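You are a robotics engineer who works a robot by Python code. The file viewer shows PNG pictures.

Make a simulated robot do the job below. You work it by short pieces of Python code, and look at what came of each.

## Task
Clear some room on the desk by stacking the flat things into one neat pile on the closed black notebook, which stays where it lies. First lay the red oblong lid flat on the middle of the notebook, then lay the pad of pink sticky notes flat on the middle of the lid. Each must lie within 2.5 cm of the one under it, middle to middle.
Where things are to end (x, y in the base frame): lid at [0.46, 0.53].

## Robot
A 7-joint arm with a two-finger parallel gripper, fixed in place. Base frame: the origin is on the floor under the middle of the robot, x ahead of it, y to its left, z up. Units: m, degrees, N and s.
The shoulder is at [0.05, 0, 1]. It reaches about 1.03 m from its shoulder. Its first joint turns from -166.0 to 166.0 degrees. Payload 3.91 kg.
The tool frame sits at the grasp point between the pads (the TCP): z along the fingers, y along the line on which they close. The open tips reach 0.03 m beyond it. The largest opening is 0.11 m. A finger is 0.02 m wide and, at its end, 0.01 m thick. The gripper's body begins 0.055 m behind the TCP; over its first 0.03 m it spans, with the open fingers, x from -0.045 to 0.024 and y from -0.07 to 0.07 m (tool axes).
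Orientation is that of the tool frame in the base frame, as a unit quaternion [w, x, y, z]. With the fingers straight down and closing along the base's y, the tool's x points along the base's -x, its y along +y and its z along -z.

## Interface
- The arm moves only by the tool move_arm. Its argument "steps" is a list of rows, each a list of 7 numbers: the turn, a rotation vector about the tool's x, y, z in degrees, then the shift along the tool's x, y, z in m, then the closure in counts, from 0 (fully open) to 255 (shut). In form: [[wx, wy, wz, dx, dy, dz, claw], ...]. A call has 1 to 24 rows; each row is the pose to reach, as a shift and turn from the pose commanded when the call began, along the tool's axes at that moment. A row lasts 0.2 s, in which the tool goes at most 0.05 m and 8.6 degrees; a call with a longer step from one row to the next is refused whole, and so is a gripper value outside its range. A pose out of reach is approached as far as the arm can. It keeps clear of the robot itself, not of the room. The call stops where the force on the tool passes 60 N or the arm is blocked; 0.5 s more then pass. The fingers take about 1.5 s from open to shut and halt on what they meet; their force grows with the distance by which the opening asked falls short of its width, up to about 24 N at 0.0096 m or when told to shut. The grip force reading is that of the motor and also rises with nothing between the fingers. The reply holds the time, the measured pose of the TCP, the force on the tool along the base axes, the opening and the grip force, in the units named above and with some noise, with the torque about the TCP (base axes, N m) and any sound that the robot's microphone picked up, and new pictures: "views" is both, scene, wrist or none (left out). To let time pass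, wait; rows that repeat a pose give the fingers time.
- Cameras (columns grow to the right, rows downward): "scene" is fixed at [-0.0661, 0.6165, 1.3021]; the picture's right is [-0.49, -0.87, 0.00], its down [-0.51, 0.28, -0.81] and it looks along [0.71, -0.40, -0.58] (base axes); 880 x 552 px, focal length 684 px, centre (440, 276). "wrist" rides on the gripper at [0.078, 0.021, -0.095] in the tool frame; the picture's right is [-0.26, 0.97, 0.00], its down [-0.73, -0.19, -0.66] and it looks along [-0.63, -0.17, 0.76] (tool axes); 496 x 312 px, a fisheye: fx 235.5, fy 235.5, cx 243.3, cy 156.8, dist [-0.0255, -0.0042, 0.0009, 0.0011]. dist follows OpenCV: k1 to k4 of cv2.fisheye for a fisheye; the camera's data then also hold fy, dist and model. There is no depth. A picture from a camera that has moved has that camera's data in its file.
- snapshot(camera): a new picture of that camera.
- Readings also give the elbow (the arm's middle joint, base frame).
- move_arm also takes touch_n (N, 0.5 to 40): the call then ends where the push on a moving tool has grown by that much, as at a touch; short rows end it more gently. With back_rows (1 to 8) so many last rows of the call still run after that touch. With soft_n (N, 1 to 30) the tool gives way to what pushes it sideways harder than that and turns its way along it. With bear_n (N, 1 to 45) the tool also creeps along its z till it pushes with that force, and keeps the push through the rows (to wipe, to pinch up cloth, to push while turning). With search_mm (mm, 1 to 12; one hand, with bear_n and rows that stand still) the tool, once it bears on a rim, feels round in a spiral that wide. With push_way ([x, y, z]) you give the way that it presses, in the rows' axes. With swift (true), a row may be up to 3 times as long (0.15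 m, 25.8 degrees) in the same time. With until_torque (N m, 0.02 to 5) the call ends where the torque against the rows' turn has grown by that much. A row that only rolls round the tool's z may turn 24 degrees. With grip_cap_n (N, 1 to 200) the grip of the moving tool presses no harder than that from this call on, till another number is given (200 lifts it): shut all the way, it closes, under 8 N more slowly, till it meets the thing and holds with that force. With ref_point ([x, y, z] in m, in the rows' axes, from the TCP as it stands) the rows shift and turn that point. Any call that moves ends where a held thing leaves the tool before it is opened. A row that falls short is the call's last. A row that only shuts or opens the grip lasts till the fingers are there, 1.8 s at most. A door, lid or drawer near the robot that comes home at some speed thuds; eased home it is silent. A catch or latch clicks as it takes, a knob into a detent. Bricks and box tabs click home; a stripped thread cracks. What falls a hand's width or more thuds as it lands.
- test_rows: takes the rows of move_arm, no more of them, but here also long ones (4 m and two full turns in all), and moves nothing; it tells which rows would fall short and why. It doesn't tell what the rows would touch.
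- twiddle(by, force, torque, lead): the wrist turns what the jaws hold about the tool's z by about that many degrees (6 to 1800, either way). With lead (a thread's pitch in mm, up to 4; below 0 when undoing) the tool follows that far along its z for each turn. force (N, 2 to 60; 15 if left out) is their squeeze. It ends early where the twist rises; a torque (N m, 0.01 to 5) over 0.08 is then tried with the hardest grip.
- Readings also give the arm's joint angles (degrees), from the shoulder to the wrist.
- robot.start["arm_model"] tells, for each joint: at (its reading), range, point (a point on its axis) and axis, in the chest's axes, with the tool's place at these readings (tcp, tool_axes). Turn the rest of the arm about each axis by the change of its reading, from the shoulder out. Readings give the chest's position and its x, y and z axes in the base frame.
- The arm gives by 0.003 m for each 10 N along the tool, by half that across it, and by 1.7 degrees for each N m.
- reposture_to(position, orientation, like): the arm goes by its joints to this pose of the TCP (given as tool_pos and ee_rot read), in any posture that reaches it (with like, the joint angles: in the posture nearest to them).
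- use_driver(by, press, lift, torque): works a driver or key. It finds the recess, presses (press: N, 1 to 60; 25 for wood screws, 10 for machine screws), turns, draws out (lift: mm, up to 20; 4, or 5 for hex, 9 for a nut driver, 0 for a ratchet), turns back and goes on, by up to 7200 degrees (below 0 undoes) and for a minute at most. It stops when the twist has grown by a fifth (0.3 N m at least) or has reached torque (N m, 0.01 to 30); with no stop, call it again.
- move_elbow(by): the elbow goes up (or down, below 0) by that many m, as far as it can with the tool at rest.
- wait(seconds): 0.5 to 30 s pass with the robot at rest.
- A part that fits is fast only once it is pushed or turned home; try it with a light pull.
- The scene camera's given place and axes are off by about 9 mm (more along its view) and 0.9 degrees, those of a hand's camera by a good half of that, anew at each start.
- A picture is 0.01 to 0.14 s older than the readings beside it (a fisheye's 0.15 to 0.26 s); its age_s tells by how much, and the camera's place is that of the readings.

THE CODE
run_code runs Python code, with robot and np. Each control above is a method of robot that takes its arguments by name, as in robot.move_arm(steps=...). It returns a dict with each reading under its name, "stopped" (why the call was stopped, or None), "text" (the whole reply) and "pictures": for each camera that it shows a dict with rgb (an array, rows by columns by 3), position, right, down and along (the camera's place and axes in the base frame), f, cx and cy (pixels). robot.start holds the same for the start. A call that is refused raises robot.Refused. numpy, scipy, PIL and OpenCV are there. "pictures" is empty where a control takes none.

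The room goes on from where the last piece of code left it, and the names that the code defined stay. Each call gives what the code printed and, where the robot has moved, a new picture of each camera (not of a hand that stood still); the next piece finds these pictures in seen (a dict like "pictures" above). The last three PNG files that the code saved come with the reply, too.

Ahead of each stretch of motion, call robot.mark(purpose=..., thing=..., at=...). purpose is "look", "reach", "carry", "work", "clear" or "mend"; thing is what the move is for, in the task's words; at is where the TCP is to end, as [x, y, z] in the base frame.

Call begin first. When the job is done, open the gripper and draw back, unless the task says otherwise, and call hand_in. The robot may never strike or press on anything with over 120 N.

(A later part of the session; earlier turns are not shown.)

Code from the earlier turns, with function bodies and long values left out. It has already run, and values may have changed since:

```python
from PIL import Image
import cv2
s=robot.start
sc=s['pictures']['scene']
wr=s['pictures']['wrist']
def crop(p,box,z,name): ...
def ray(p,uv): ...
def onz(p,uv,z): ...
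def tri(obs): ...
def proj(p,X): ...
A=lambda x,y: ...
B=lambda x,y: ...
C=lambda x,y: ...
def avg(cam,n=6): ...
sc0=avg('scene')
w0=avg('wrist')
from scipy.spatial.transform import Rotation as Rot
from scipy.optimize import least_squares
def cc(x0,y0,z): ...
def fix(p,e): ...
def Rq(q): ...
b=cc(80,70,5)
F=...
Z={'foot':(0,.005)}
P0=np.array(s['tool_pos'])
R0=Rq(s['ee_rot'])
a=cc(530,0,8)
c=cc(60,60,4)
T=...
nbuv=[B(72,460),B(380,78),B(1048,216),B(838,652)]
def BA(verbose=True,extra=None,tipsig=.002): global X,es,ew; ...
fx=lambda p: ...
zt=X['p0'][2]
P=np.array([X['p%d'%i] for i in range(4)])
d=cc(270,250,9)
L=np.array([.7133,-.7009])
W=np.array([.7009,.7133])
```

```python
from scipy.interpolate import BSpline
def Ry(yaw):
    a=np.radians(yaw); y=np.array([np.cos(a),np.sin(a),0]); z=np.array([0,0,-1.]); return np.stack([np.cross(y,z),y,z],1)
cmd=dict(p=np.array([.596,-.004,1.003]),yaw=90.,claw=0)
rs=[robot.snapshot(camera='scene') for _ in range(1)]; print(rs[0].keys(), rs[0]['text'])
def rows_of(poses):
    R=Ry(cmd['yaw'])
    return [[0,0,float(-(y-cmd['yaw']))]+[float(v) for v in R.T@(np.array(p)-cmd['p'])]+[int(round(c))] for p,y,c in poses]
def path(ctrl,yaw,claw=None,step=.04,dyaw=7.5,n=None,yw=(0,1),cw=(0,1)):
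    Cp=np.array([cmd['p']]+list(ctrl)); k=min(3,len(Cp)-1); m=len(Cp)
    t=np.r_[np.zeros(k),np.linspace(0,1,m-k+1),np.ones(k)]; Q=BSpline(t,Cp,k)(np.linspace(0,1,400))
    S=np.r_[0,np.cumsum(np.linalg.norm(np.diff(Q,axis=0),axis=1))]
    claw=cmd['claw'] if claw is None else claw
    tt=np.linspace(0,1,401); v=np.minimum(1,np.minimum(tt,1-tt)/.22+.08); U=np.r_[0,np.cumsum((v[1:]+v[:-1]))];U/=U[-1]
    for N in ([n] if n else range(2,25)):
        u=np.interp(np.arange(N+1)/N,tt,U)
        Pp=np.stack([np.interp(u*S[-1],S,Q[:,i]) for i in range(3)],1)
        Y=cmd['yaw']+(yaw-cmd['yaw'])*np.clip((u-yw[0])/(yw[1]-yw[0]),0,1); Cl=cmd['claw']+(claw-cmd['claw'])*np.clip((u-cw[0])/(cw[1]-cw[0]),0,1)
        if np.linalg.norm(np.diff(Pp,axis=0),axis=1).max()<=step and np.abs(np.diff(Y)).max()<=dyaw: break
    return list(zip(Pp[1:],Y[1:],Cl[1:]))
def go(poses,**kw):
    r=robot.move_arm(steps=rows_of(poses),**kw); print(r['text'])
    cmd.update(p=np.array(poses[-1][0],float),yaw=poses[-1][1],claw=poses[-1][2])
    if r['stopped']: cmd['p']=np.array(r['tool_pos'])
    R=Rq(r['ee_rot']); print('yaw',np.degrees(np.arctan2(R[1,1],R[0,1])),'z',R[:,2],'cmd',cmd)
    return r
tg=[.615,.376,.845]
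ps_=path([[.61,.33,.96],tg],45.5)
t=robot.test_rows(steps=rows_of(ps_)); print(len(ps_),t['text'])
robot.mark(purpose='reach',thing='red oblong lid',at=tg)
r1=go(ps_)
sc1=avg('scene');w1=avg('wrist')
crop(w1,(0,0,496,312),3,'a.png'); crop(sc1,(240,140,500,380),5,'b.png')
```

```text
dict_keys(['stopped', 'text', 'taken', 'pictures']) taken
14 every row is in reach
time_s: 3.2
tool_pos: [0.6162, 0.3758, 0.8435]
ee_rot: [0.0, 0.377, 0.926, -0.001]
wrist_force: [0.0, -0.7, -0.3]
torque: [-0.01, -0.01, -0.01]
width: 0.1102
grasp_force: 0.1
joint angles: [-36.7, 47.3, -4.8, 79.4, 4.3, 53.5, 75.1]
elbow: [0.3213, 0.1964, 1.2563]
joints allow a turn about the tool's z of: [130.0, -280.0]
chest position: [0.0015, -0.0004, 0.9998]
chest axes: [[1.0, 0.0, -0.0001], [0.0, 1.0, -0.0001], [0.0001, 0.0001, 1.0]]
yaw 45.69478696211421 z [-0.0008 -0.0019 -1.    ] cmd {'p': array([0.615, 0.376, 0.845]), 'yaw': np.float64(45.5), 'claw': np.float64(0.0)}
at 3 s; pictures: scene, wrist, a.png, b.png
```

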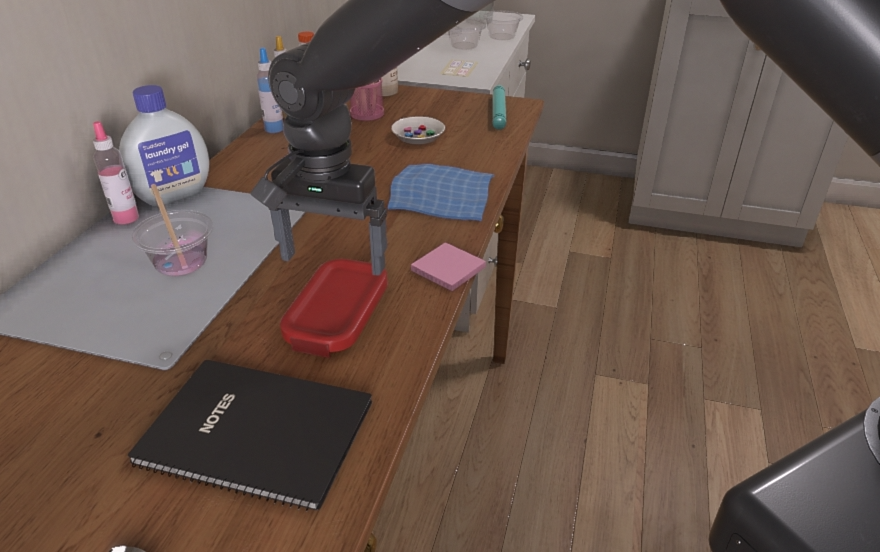

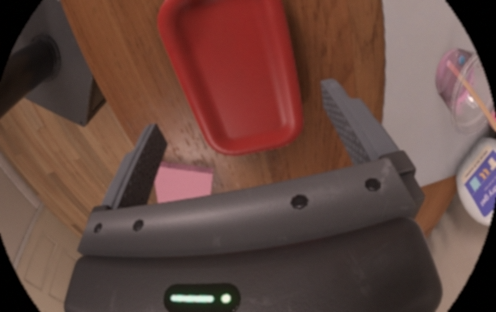

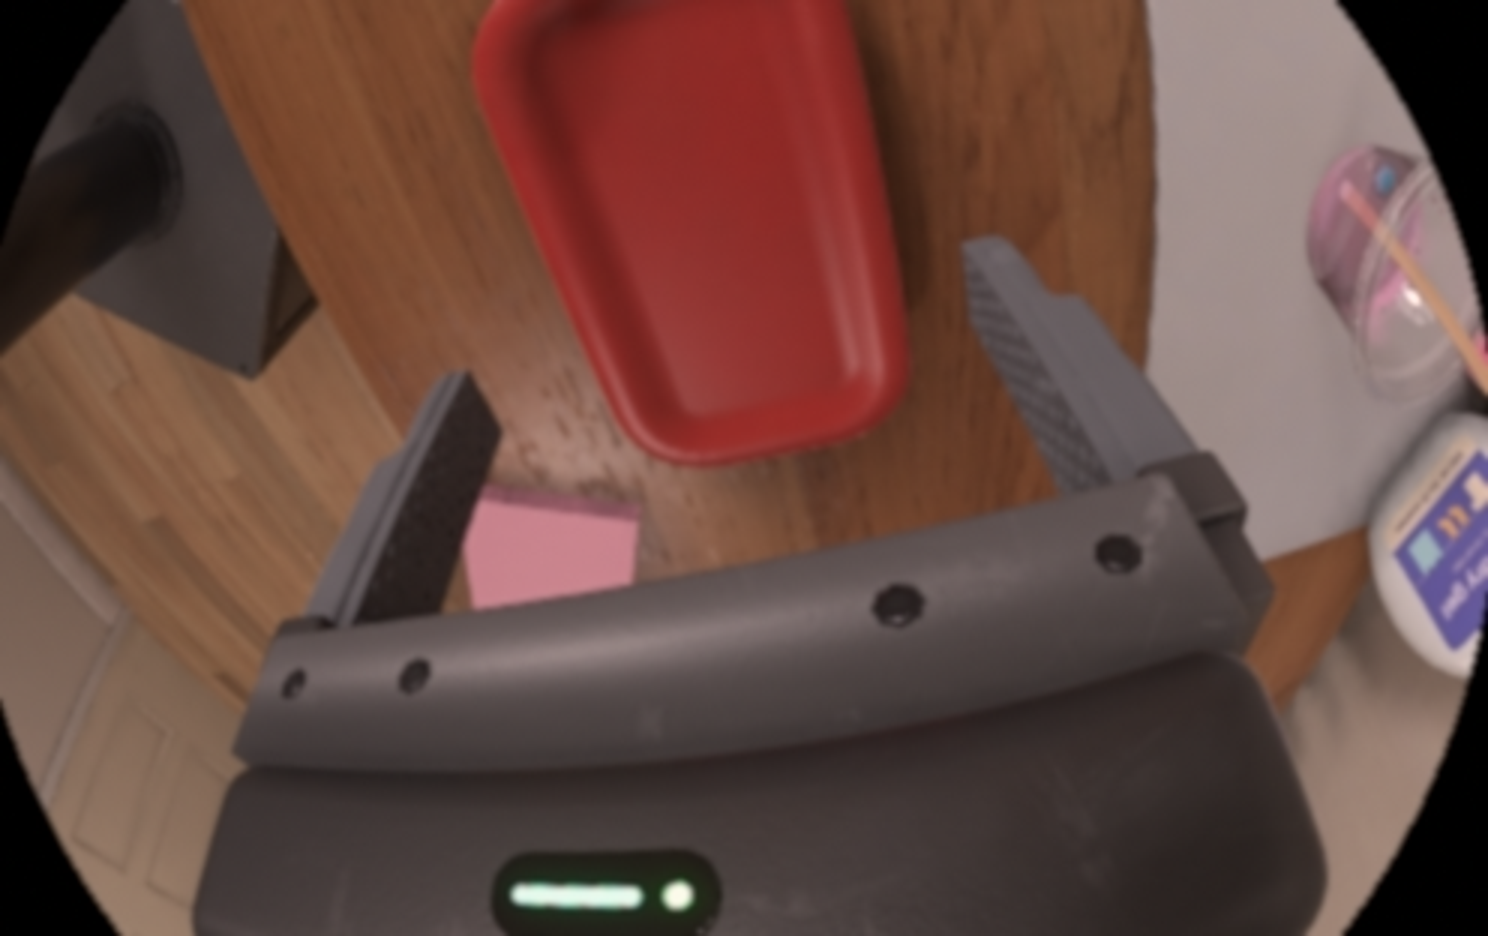

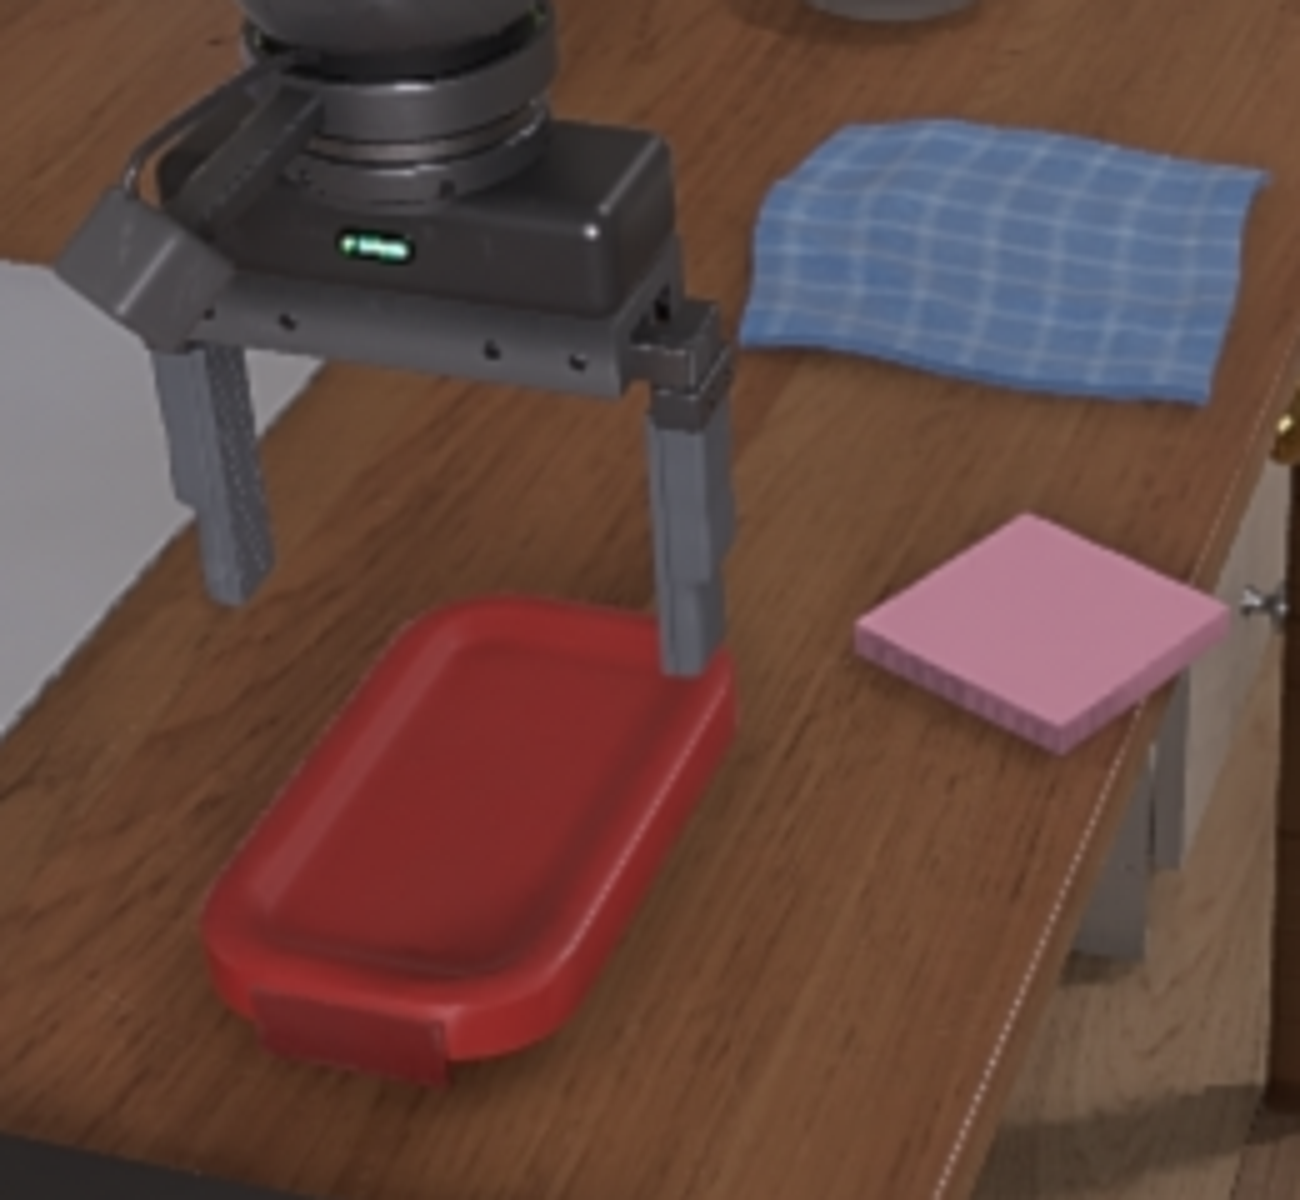

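```python
a=cc(0,0,3);b=cc(240,140,5)
P1=np.array(r1['tool_pos']);R1=Rq(r1['ee_rot'])
def toolpose(w):
    M0=np.stack([w0['right'],w0['down'],w0['along']],1);M=np.stack([w['right'],w['down'],w['along']],1)
    R=M@M0.T@Ry(90); off=Ry(90).T@(w0['position']-np.array([.5962,-.0032,1.0026])); return w['position']-R@off,R
print(toolpose(w1),P1,R1)
F['p2'].append((w1,a(639,521))); F['towel'].append((w1,a(1425,551))); F['lab2'].append((w1,a(1394,549))); F['lab1'].append((w1,a(1455,654)))
F['bead']=[(sc0,cc(80,70,5)(438,974)),(w1,a(1385,179))]
F['stick0']=[(sc0,cc(80,70,5)(524,990)),(w1,a(1346,188))]
T+=[(sc1,b(208,600),P1,R1,(1,.065)),(sc1,b(243,606),P1,R1,(1,.055)),(sc1,b(274,565),P1,R1,(-1,.055)),(sc1,b(664,673),P1,R1,(1,-.055)),(sc1,b(703,678),P1,R1,(1,-.065)),(sc1,b(724,638),P1,R1,(-1,-.065))]
BA()
from scipy.ndimage import map_coordinates
def redmask(p):
    im=p['rgb'].astype(float); return (im[...,0]-im[...,1]*1.0)/(im[...,0]+im[...,1]+1)
def outline(p,seed,thr=.38):
    m=cv2.resize(redmask(p).astype(np.float32),None,fx=4,fy=4,interpolation=cv2.INTER_CUBIC)>thr
    n,lab=cv2.connectedComponents(m.astype(np.uint8)); m=(lab==lab[int(seed[1]*4),int(seed[0]*4)]).astype(np.uint8)
    c=max(cv2.findContours(m,cv2.RETR_EXTERNAL,cv2.CHAIN_APPROX_NONE)[0],key=len)[:,0].astype(float)
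    return (c[::8]+.5)/4-.5
def rrect(cx,cy,ang,l,w,r,z,n=10):
    pts=[]
    for k,(sx,sy) in enumerate([(1,1),(-1,1),(-1,-1),(1,-1)]):
        t=np.linspace(0,np.pi/2,n)+k*np.pi/2; pts.append(np.c_[sx*(l/2-r)+r*np.cos(t),sy*(w/2-r)+r*np.sin(t)])
    q=[]
    for k in range(4): q+= [pts[k],np.linspace(pts[k][-1],pts[(k+1)%4][0],8)[1:-1]]
    q=np.concatenate(q); c,s_=np.cos(np.radians(ang)),np.sin(np.radians(ang))
    return np.c_[cx+c*q[:,0]-s_*q[:,1],cy+s_*q[:,0]+c*q[:,1],np.full(len(q),z)]
def sdf(Pxy,cx,cy,ang,l,w,r):
    c,s_=np.cos(np.radians(ang)),np.sin(np.radians(ang)); d=Pxy-[cx,cy]; q=np.abs(np.c_[d@[c,s_],d@[-s_,c]])-[l/2-r,w/2-r]
    return np.linalg.norm(np.maximum(q,0),axis=1)+np.minimum(q.max(1),0)-r
o_s=outline(sc0,(335,300));o_w=outline(w1,(235,70));o_w=o_w[o_w[:,1]>3];o_0=outline(w0,(438,35));o_0=o_0[(o_0[:,1]>3)&~((o_0[:,0]>440)&(o_0[:,1]<38))]
def fitlid(obs,x0):
    D=[(fx(p)['position'],np.array([ray(fx(p),u) for u in o])) for p,o in obs]
    def res(x):
        r=[]
        for c,d in D:
            v=[sdf((c+d*((x[6]-dz-c[2])/d[:,2])[:,None])[:,:2],*x[:6])+ins for dz,ins in[(0,.003),(.001,.001),(.003,0)]+[(x[7]*k,0) for k in(.4,.6,.8,1)]]
            r.append(np.min(v,0))
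        return np.concatenate(r)*1000
    o=least_squares(res,x0,x_scale=[.01,.01,5,.01,.01,.01,.01,.01],loss='cauchy',f_scale=.7); print(o.x,np.median(np.abs(o.fun))); return o.x
lid=fitlid([(sc0,o_s),(w1,o_w),(w0,o_0)],[.615,.376,-44.5,.17,.097,.025,.757,.014])
def overlay(p,curves,box,z,name):
    im=np.array(Image.fromarray(p['rgb']).crop(box).resize(((box[2]-box[0])*z,(box[3]-box[1])*z),Image.BICUBIC))
    for cu in curves: cv2.polylines(im,[((proj(fx(p),cu)+.5-box[:2])*z).round().astype(np.int32)],True,(0,255,0),1)
    Image.fromarray(im).save(name)
cur=[rrect(*lid[:6],lid[6]-.002),rrect(*lid[:6],lid[6]-lid[7])]
overlay(w1,cur,(120,0,360,200),5,'a.png');overlay(sc0,cur,(270,250,400,365),9,'b.png')
def hgt(p,top,bot,zt):
    Xt=onz(p,top,zt); hs=np.linspace(0,.04,401); return hs[np.argmin(np.linalg.norm(proj(p,Xt-np.outer(hs,[0,0,1]))-bot,axis=1))]
print('pad h',hgt(fx(sc0),b(1061,726),b(1061,756),X['p0'][2]),'tab',hgt(fx(sc0),d(528,848),d(538,970),lid[6]-.002),'nb',hgt(fx(sc0),B(832,652),B(832,680),.745))
```

```text
(array([0.6154, 0.3771, 0.8441]), array([[-0.7156,  0.6987, -0.0018],
       [ 0.6986,  0.7156, -0.0007],
       [ 0.0008, -0.0018, -1.    ]])) [0.6162 0.3758 0.8435] [[-0.7156  0.6985 -0.0008]
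 [ 0.6985  0.7156 -0.0019]
 [-0.0008 -0.0019 -1.    ]]
res p2 [-0.2073  1.7369]
res lab2 [0.0946 1.2636]
tip [-0.0151  0.0079]
tip [-1.7763  0.2774]
tip [ 0.4621 -0.03  ]
tip [0.2749 0.0845]
tip [0.9225 0.0219]
tip [ 0.5093 -1.8038]
tip [ 0.6371 -0.5368]
tip [-1.3568 -1.1495]
tip [-0.2921 -0.2478]
tip [ 1.0878 -1.3274]
tip [ 1.3381 -1.3468]
tip [ 1.2968 -0.9609]
tip [-0.7255 -1.3723]
tip [-0.8348 -1.12  ]
tip [-0.1976 -1.409 ]
cost 29.59267690598537 es [ 0.0105 -0.0064  0.0034] [-0.2661  0.1567 -0.1513] ew [ 0.003   0.0075 -0.0009] [ 0.1187 -0.1618  0.6891] [0.0092 0.0308]
p0 [0.6037 0.1517 0.7461] [0.0012 0.0012 0.0021]
p1 [0.578  0.224  0.7462] [0.0012 0.0011 0.0021]
p2 [0.6485 0.2522 0.7461] [0.0009 0.0012 0.0021]
p3 [0.6766 0.179  0.7462] [0.0013 0.0011 0.0021]
c0 [0.7121 0.0928 0.7398] [0.0016 0.0012 0.0025]
c1 [ 0.8306 -0.0081  0.7415] [0.0028 0.0017 0.003 ]
ring [0.8942 0.3317 0.7396] [0.0025 0.0015 0.0028]
tip [0.9886 0.5824 0.9015] [0.0034 0.0016 0.0029]
stick [0.9048 0.5369 0.8284] [0.0029 0.0015 0.0029]
lab1 [1.0114 0.4564 0.8546] [0.003  0.0015 0.0027]
lab2 [1.0077 0.4557 0.7795] [0.0035 0.0016 0.003 ]
lab3 [0.9999 0.5359 0.8535] [0.0036 0.0017 0.003 ]
towel [1.0052 0.4728 0.7952] [0.0033 0.0015 0.0029]
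foot [ 1.0607 -0.2339 -0.004 ] [0.0063 0.0048 0.0052]
bead [0.807  0.5531 0.7513] [0.0026 0.0013 0.003 ]
stick0 [0.7942 0.5334 0.7477] [0.0026 0.0012 0.003 ]
[  0.6114   0.3804 -44.5222   0.1733   0.0982   0.0341   0.7618   0.0172] 0.5928510652600805
pad h 0.0103 tab 0.0217 nb 0.0106
at 3 s; pictures: a.png, b.png
```

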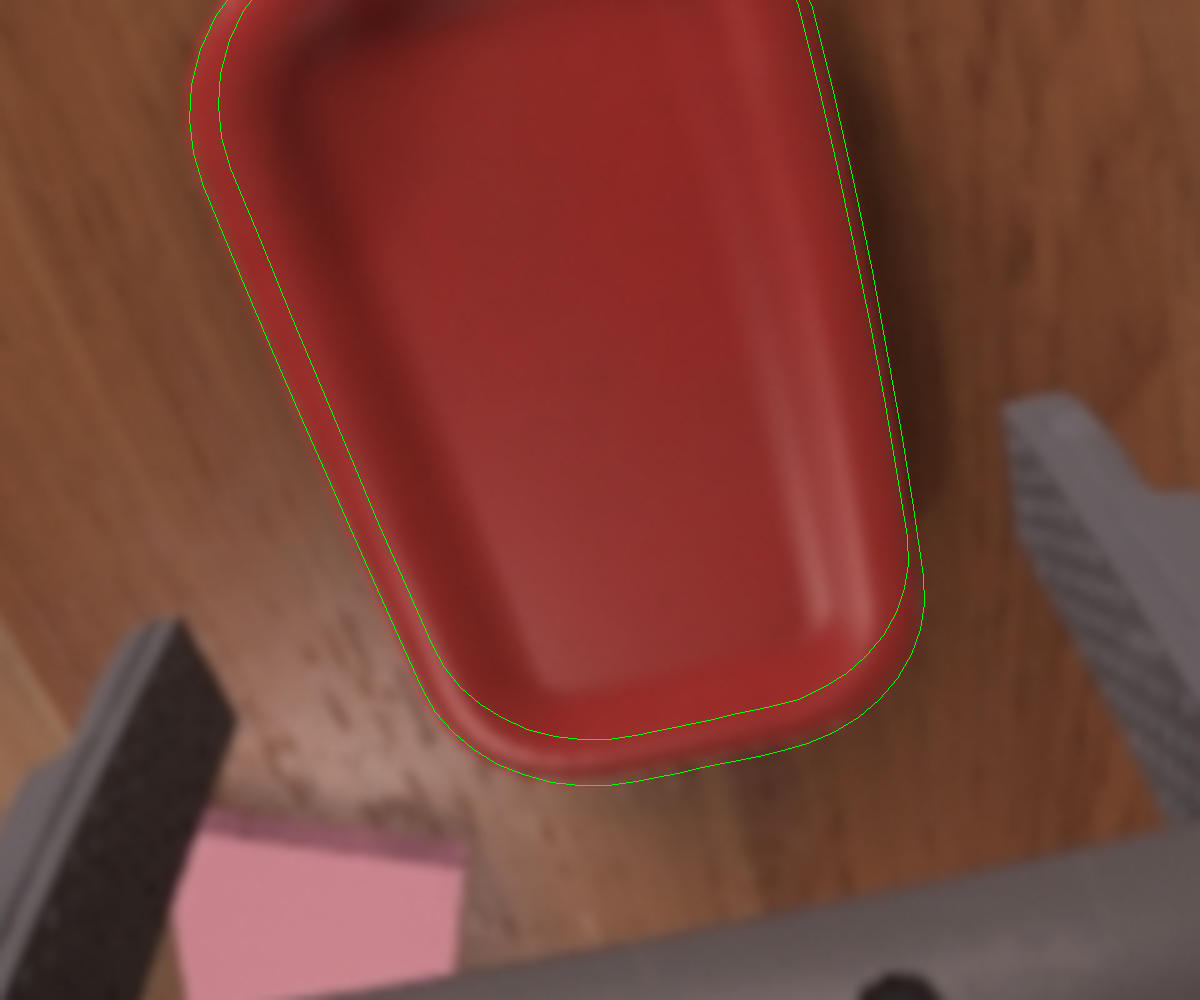

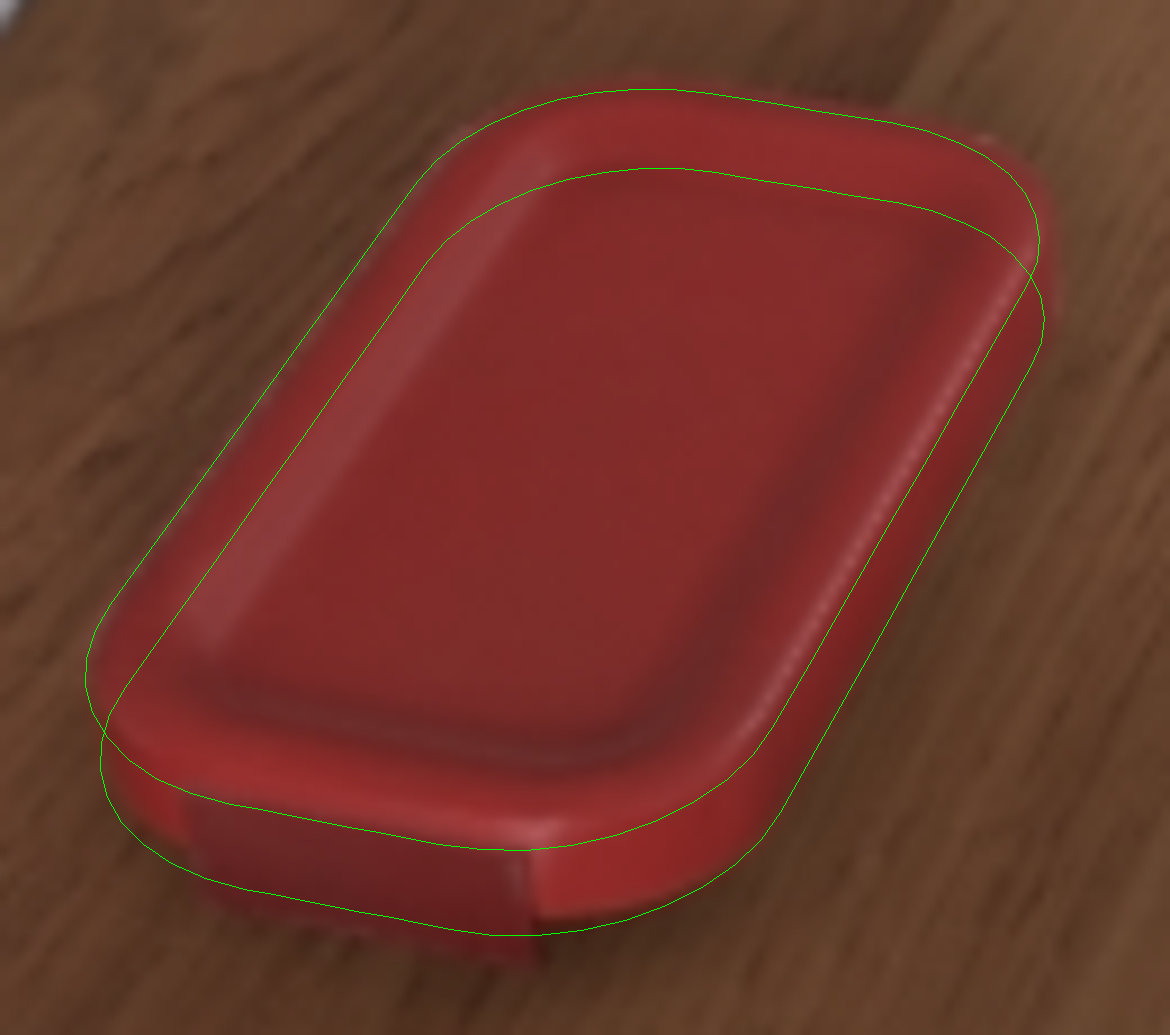

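```python
tg=[.6115,.3797,.773]
robot.mark(purpose='reach',thing='red oblong lid',at=tg)
r=go(path([[.6115,.3797,.81],tg],45.5,n=7))
if not r['stopped'] and np.linalg.norm(r['wrist_force'])<3:
    r2=go([(tg,45.5,255)],grip_cap_n=14)
sc2=avg('scene');w2=avg('wrist')
crop(w2,(0,0,496,312),3,'a.png'); crop(sc2,(240,190,440,380),6,'b.png')
```

```text
time_s: 5.1
tool_pos: [0.6117, 0.3808, 0.7718]
ee_rot: [0.0, 0.376, 0.926, 0.0]
wrist_force: [-0.2, 0.0, 0.0]
torque: [0.01, 0.01, -0.02]
width: 0.1102
grasp_force: 0.2
joint angles: [-37.0, 53.1, -4.5, 80.1, 4.9, 47.0, 75.2]
elbow: [0.3375, 0.2124, 1.2183]
joints allow a turn about the tool's z of: [130.0, -290.0]
chest position: [0.0015, -0.0004, 0.9998]
chest axes: [[1.0, 0.0, -0.0001], [0.0, 1.0, -0.0001], [0.0001, 0.0001, 1.0]]
yaw 45.80102073275254 z [ 0.  0. -1.] cmd {'p': array([0.6115, 0.3797, 0.773 ]), 'yaw': np.float64(45.5), 'claw': np.float64(0.0)}
time_s: 6.2
tool_pos: [0.612, 0.381, 0.7723]
ee_rot: [-0.001, 0.38, 0.925, -0.001]
wrist_force: [0.4, 0.6, -1.1]
mean force: [-0.15, 0.11, 0.11]
torque: [0.01, -0.01, 0.01]
width: 0.0973
grasp_force: 13.0
joint angles: [-37.1, 53.1, -4.6, 80.0, 5.0, 47.2, 75.5]
elbow: [0.3375, 0.2124, 1.2183]
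joints allow a turn about the tool's z of: [130.0, -290.0]
chest position: [0.0015, -0.0004, 0.9998]
chest axes: [[1.0, 0.0, -0.0001], [0.0, 1.0, -0.0001], [0.0001, 0.0001, 1.0]]
yaw 45.33330462089458 z [-0.0026 -0.0011 -1.    ] cmd {'p': array([0.6115, 0.3797, 0.773 ]), 'yaw': 45.5, 'claw': 255}
at 6 s; pictures: scene, wrist, a.png, b.png
```

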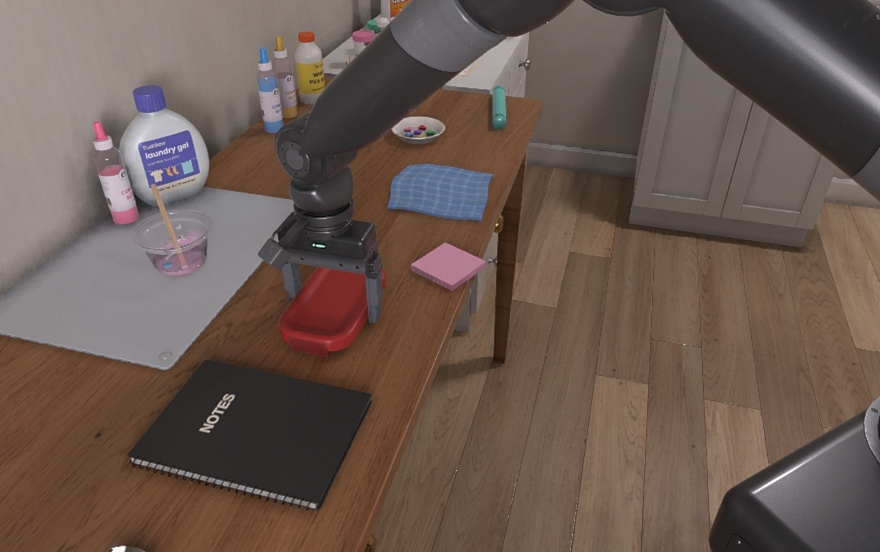

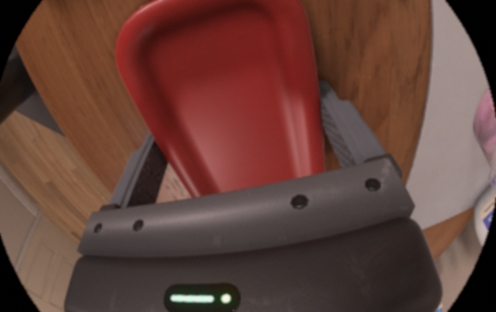

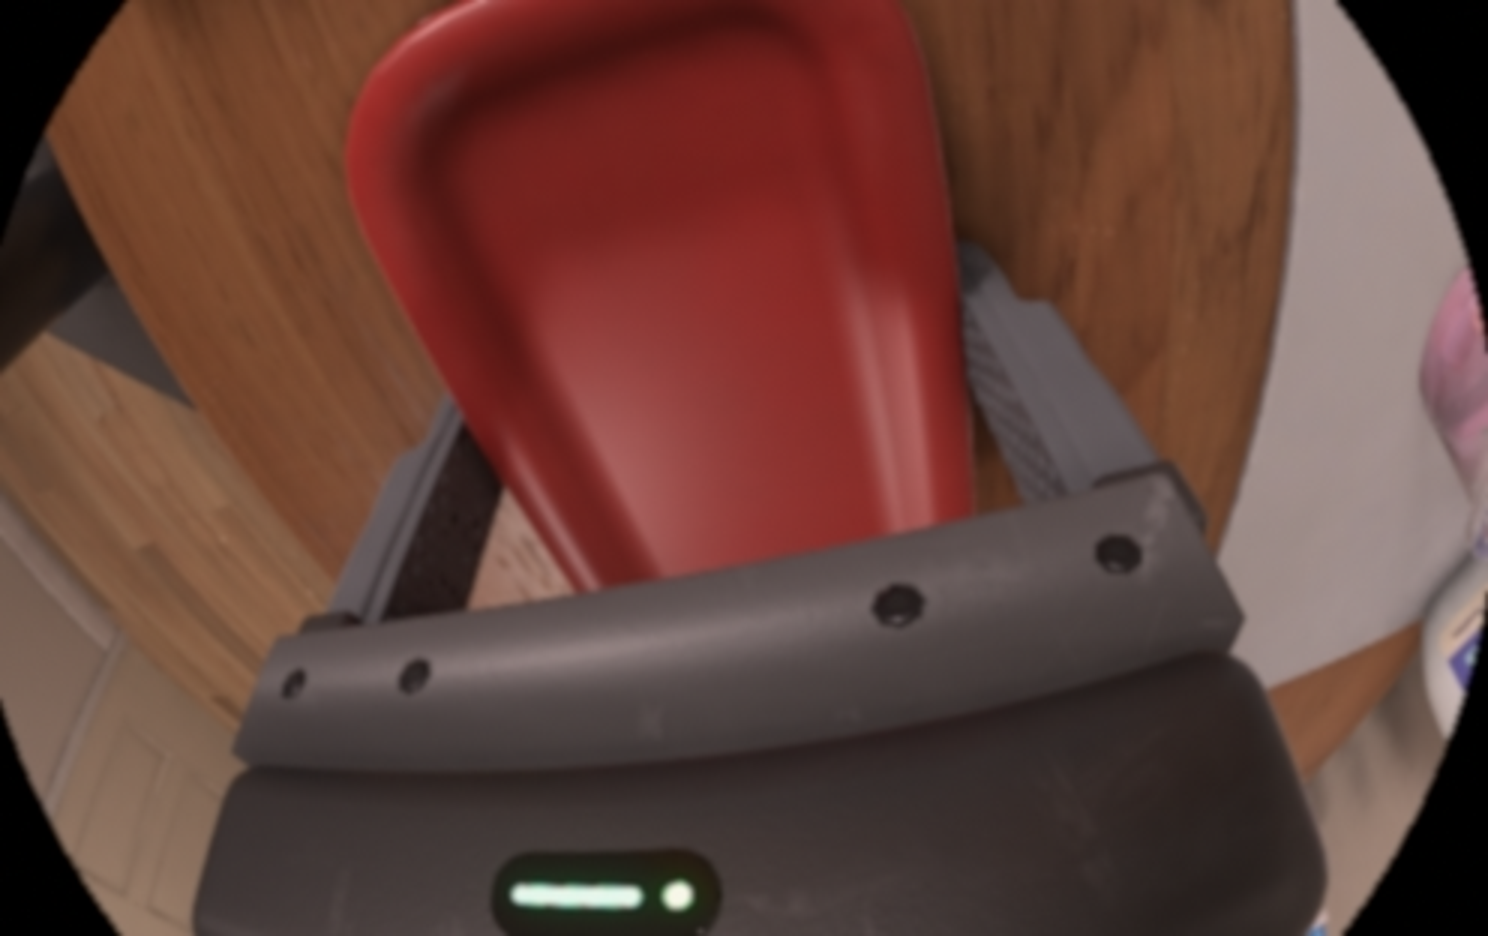

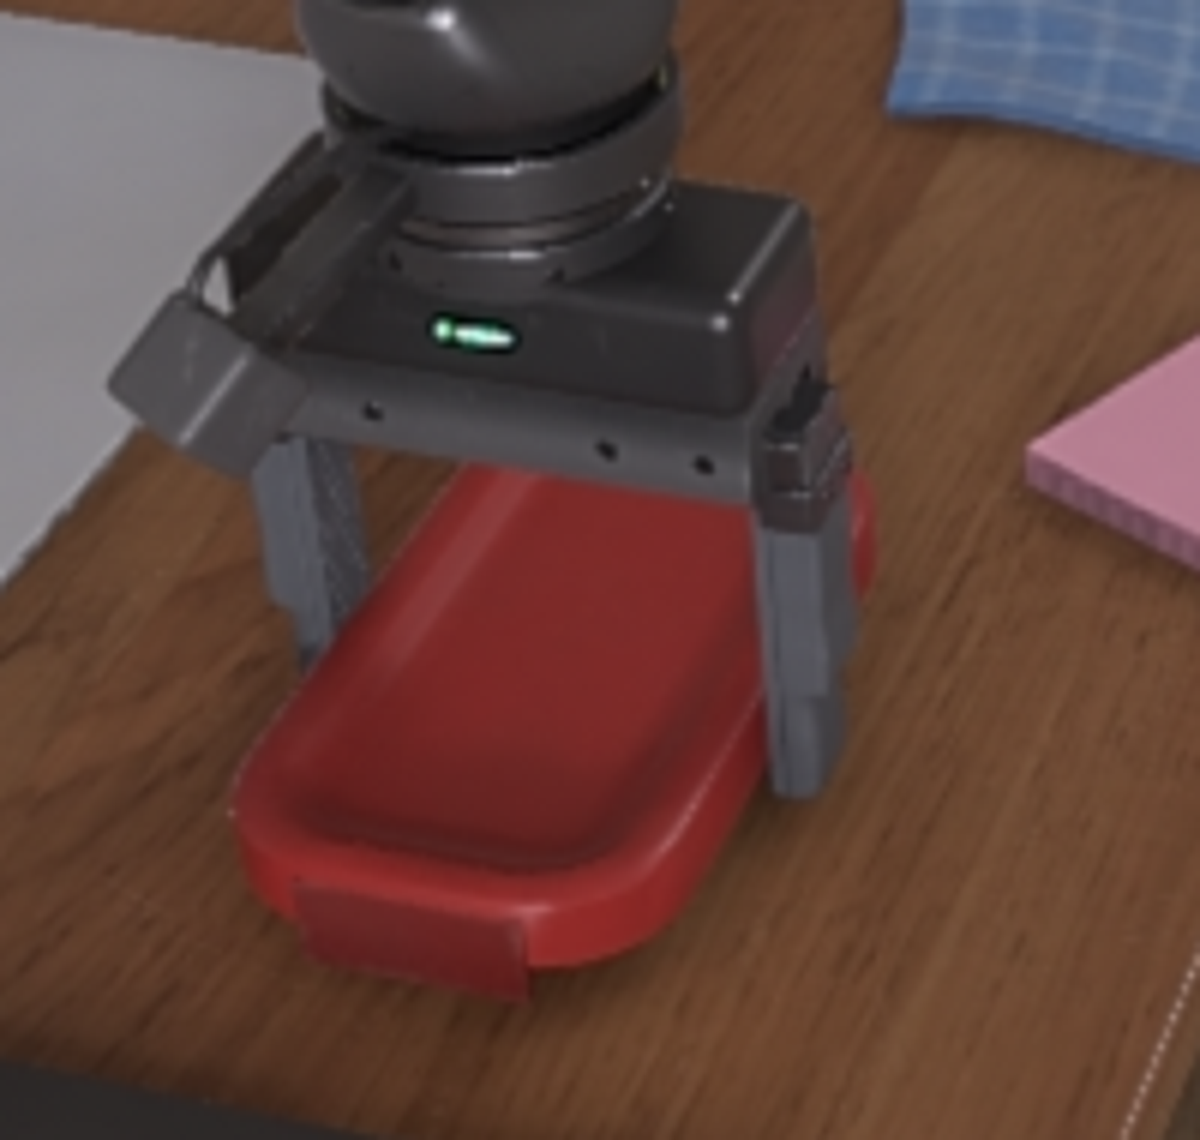

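```python
NB=np.array([onz(fx(sc0),u,.747) for u in nbuv]);nbc=NB.mean(0);print(NB,nbc,[round(np.degrees(np.arctan2(*(NB[i]-NB[i-1])[[1,0]])),1) for i in range(4)])
tg=[nbc[0],nbc[1],.798]
ps_=path([[.6115,.3797,.87],[nbc[0],nbc[1],.87],tg],135.4,step=.025,dyaw=8.2,yw=(.08,.95))
t=robot.test_rows(steps=rows_of(ps_)); print(len(ps_),t['text'])
assert np.linalg.norm(nbc[:2]-[.46,.53])<.01 and 'every row' in t['text']
robot.mark(purpose='carry',thing='red oblong lid',at=[float(nbc[0]),float(nbc[1]),.783])
r3=go(ps_)
sc3=avg('scene');w3=avg('wrist')
overlay(w3,[np.concatenate([np.linspace(NB[i-1],NB[i],12) for i in range(4)])],(0,0,496,312),3,'a.png'); crop(sc3,(110,320,400,530),5,'b.png')
```

```text
[[0.4873 0.6576 0.747 ]
 [0.5922 0.5544 0.747 ]
 [0.4449 0.4046 0.747 ]
 [0.3388 0.5079 0.747 ]] [0.4658 0.5311 0.747 ] [np.float64(45.2), np.float64(-44.5), np.float64(-134.5), np.float64(135.8)]
16 every row is in reach
time_s: 9.8
tool_pos: [0.4672, 0.5305, 0.7962]
ee_rot: [0.001, -0.384, 0.923, 0.0]
wrist_force: [0.3, 0.5, -1.4]
torque: [0.03, 0.0, 0.01]
width: 0.0973
grasp_force: 12.3
joint angles: [-42.5, 51.3, 14.8, 81.2, -15.5, 49.2, 16.9]
elbow: [0.3033, 0.2433, 1.2315]
joints allow a turn about the tool's z of: [200.0, -210.0]
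chest position: [0.0015, -0.0004, 0.9998]
chest axes: [[1.0, 0.0, -0.0001], [0.0, 1.0, -0.0001], [0.0001, 0.0001, 1.0]]
yaw 135.17796709856535 z [ 0.0018  0.0008 -1.    ] cmd {'p': array([0.4658, 0.5311, 0.798 ]), 'yaw': np.float64(135.4), 'claw': np.float64(255.0)}
at 10 s; pictures: scene, wrist, a.png, b.png
```

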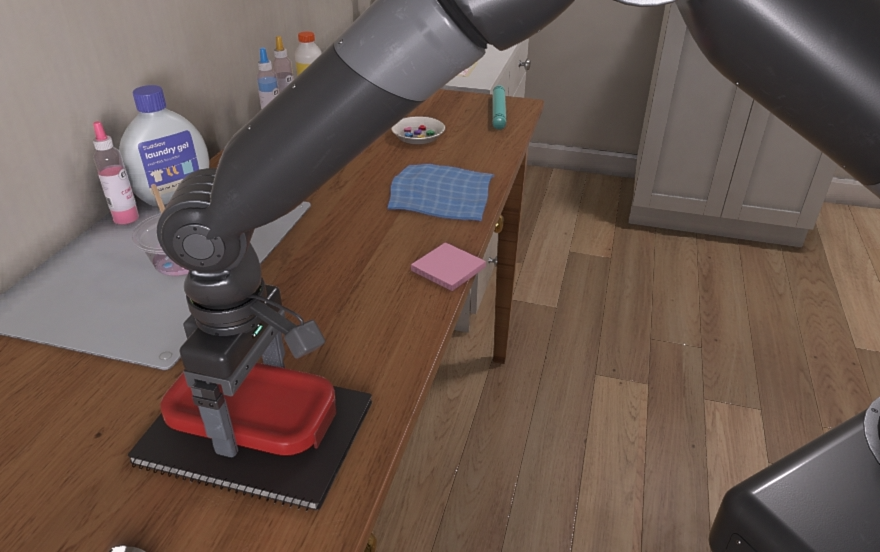

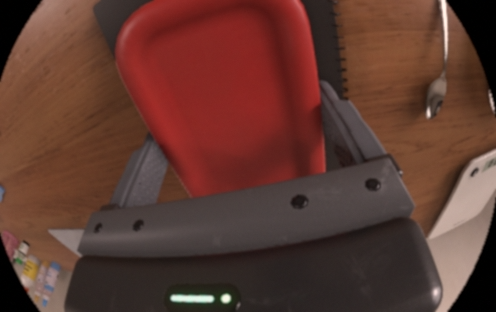

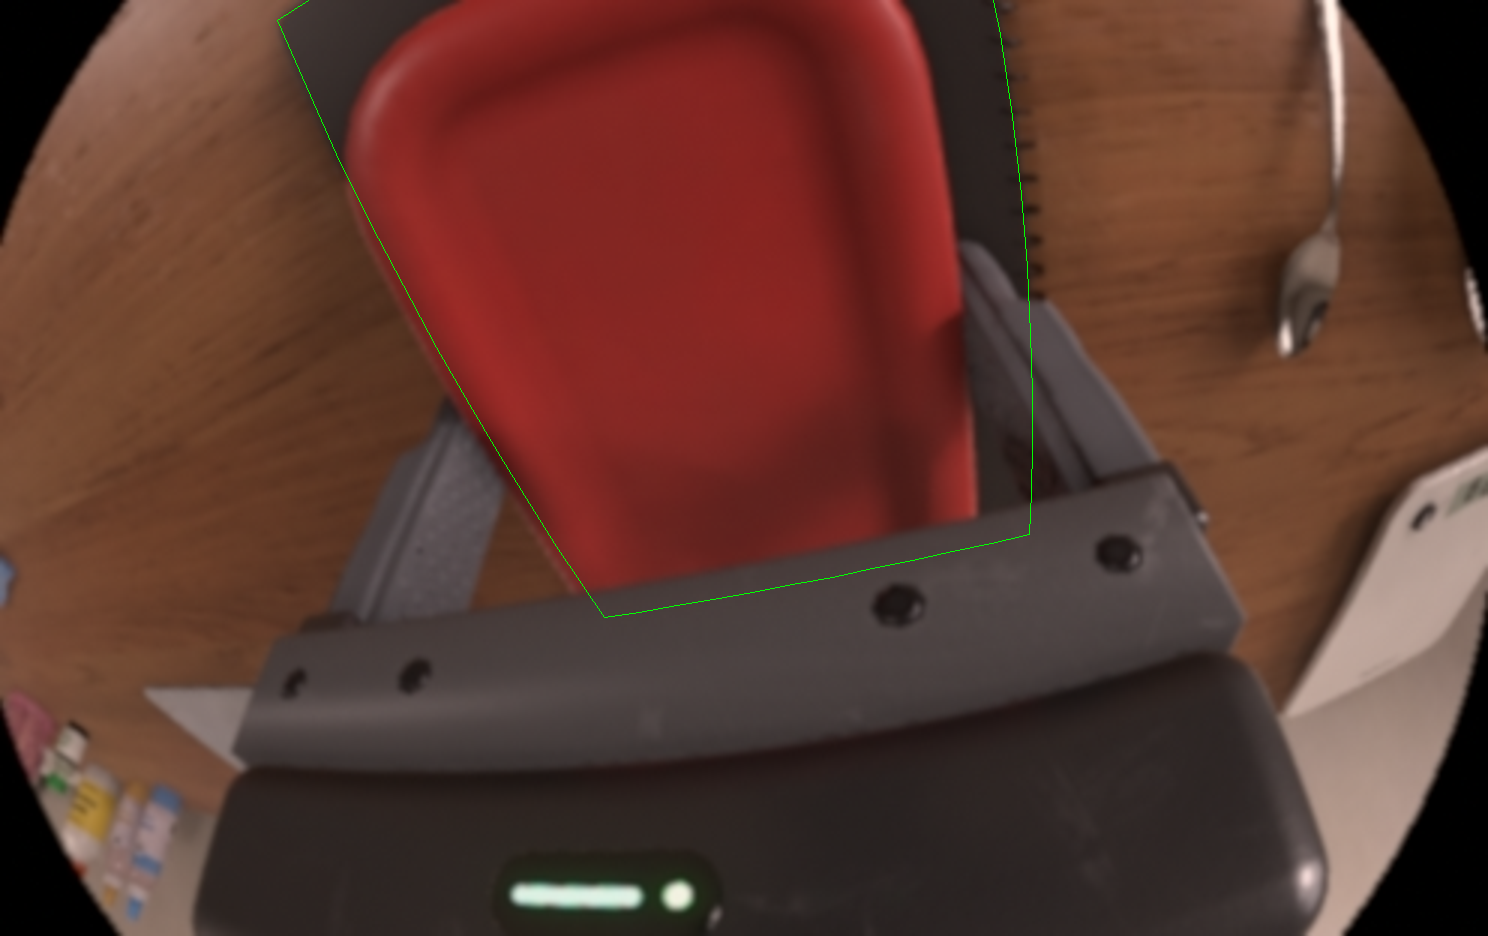

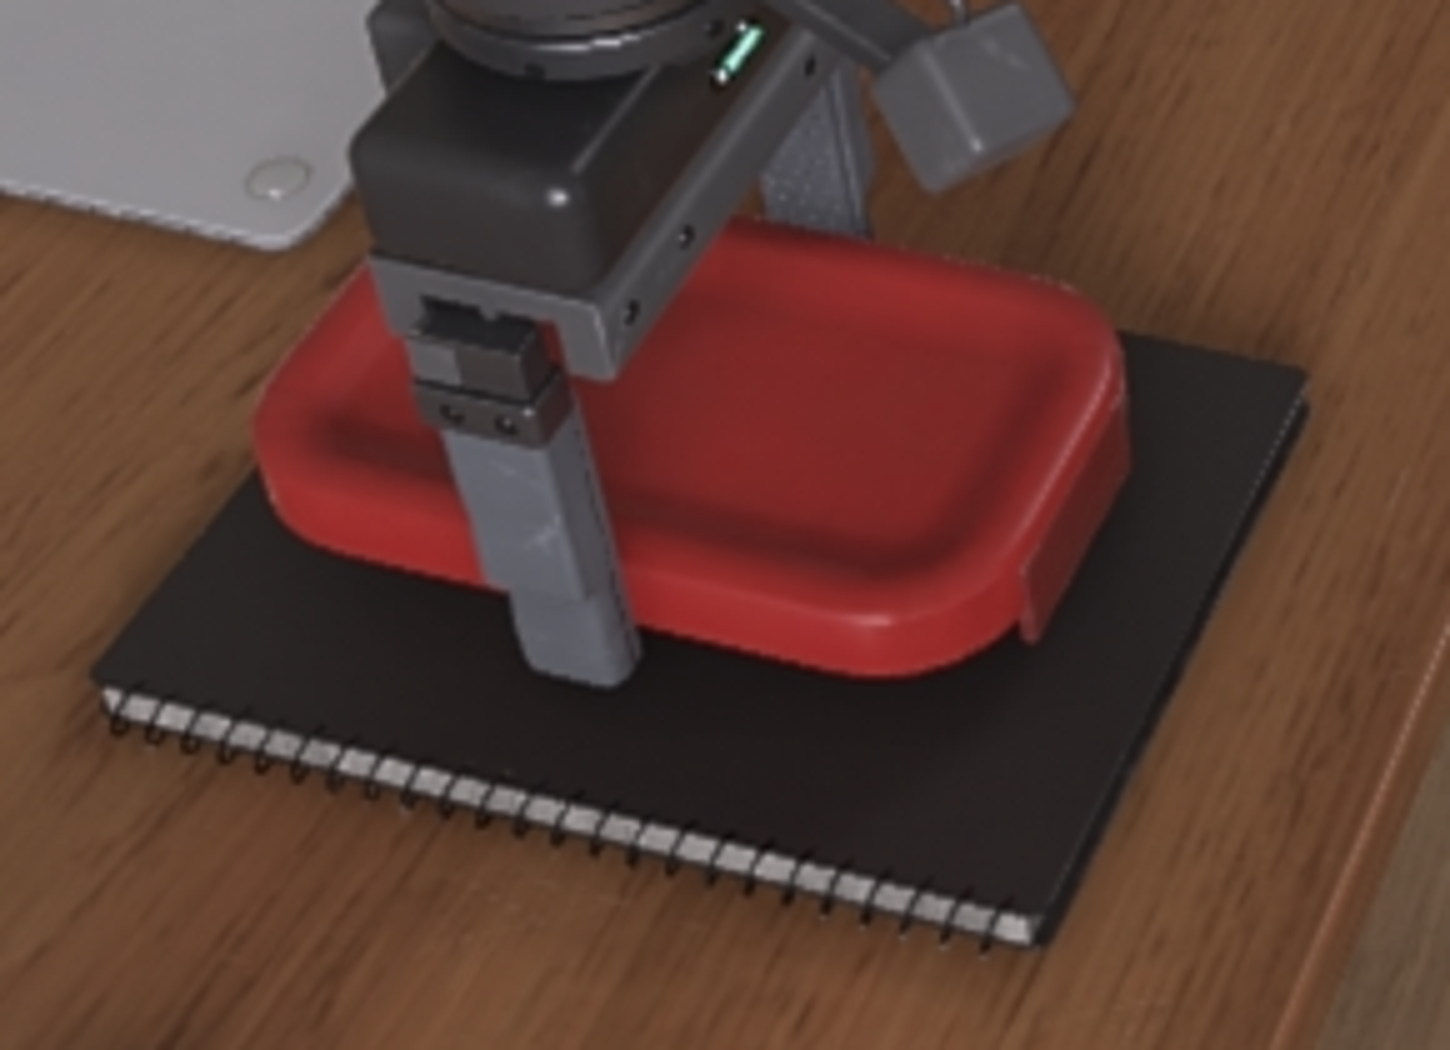

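```python
robot.mark(purpose='carry',thing='red oblong lid',at=[.464,.531,.783])
zs=[.794,.790,.787,.785,.7835,.782,.7805,.779]
r4=go([([.465 if i==0 else .464,.531,z],135.4,255) for i,z in enumerate(zs)],touch_n=3)
sc4=avg('scene');w4=avg('wrist')
crop(sc4,(110,320,400,530),5,'b.png')
```

```text
time_s: 11.7
tool_pos: [0.4668, 0.5316, 0.7843]
ee_rot: [0.001, -0.384, 0.923, 0.0]
wrist_force: [-0.2, 0.0, 3.1]
torque: [-0.07, 0.07, -0.02]
width: 0.0973
grasp_force: 12.6
joint angles: [-42.8, 52.3, 14.6, 81.3, -15.6, 48.3, 17.2]
elbow: [0.3048, 0.2465, 1.2271]
joints allow a turn about the tool's z of: [200.0, -220.0]
chest position: [0.0015, -0.0004, 0.9998]
chest axes: [[1.0, 0.0, 0.0], [0.0, 1.0, -0.0001], [0.0, 0.0001, 1.0]]
stopped in row 7: the force on the tool changed by as much as was asked; the commanded pose now lies on the row's line, as far along as the tool got
yaw 135.17796709856535 z [ 0.0018  0.0008 -1.    ] cmd {'p': array([0.4668, 0.5316, 0.7843]), 'yaw': 135.4, 'claw': 255}
at 12 s; pictures: scene, wrist, b.png
```

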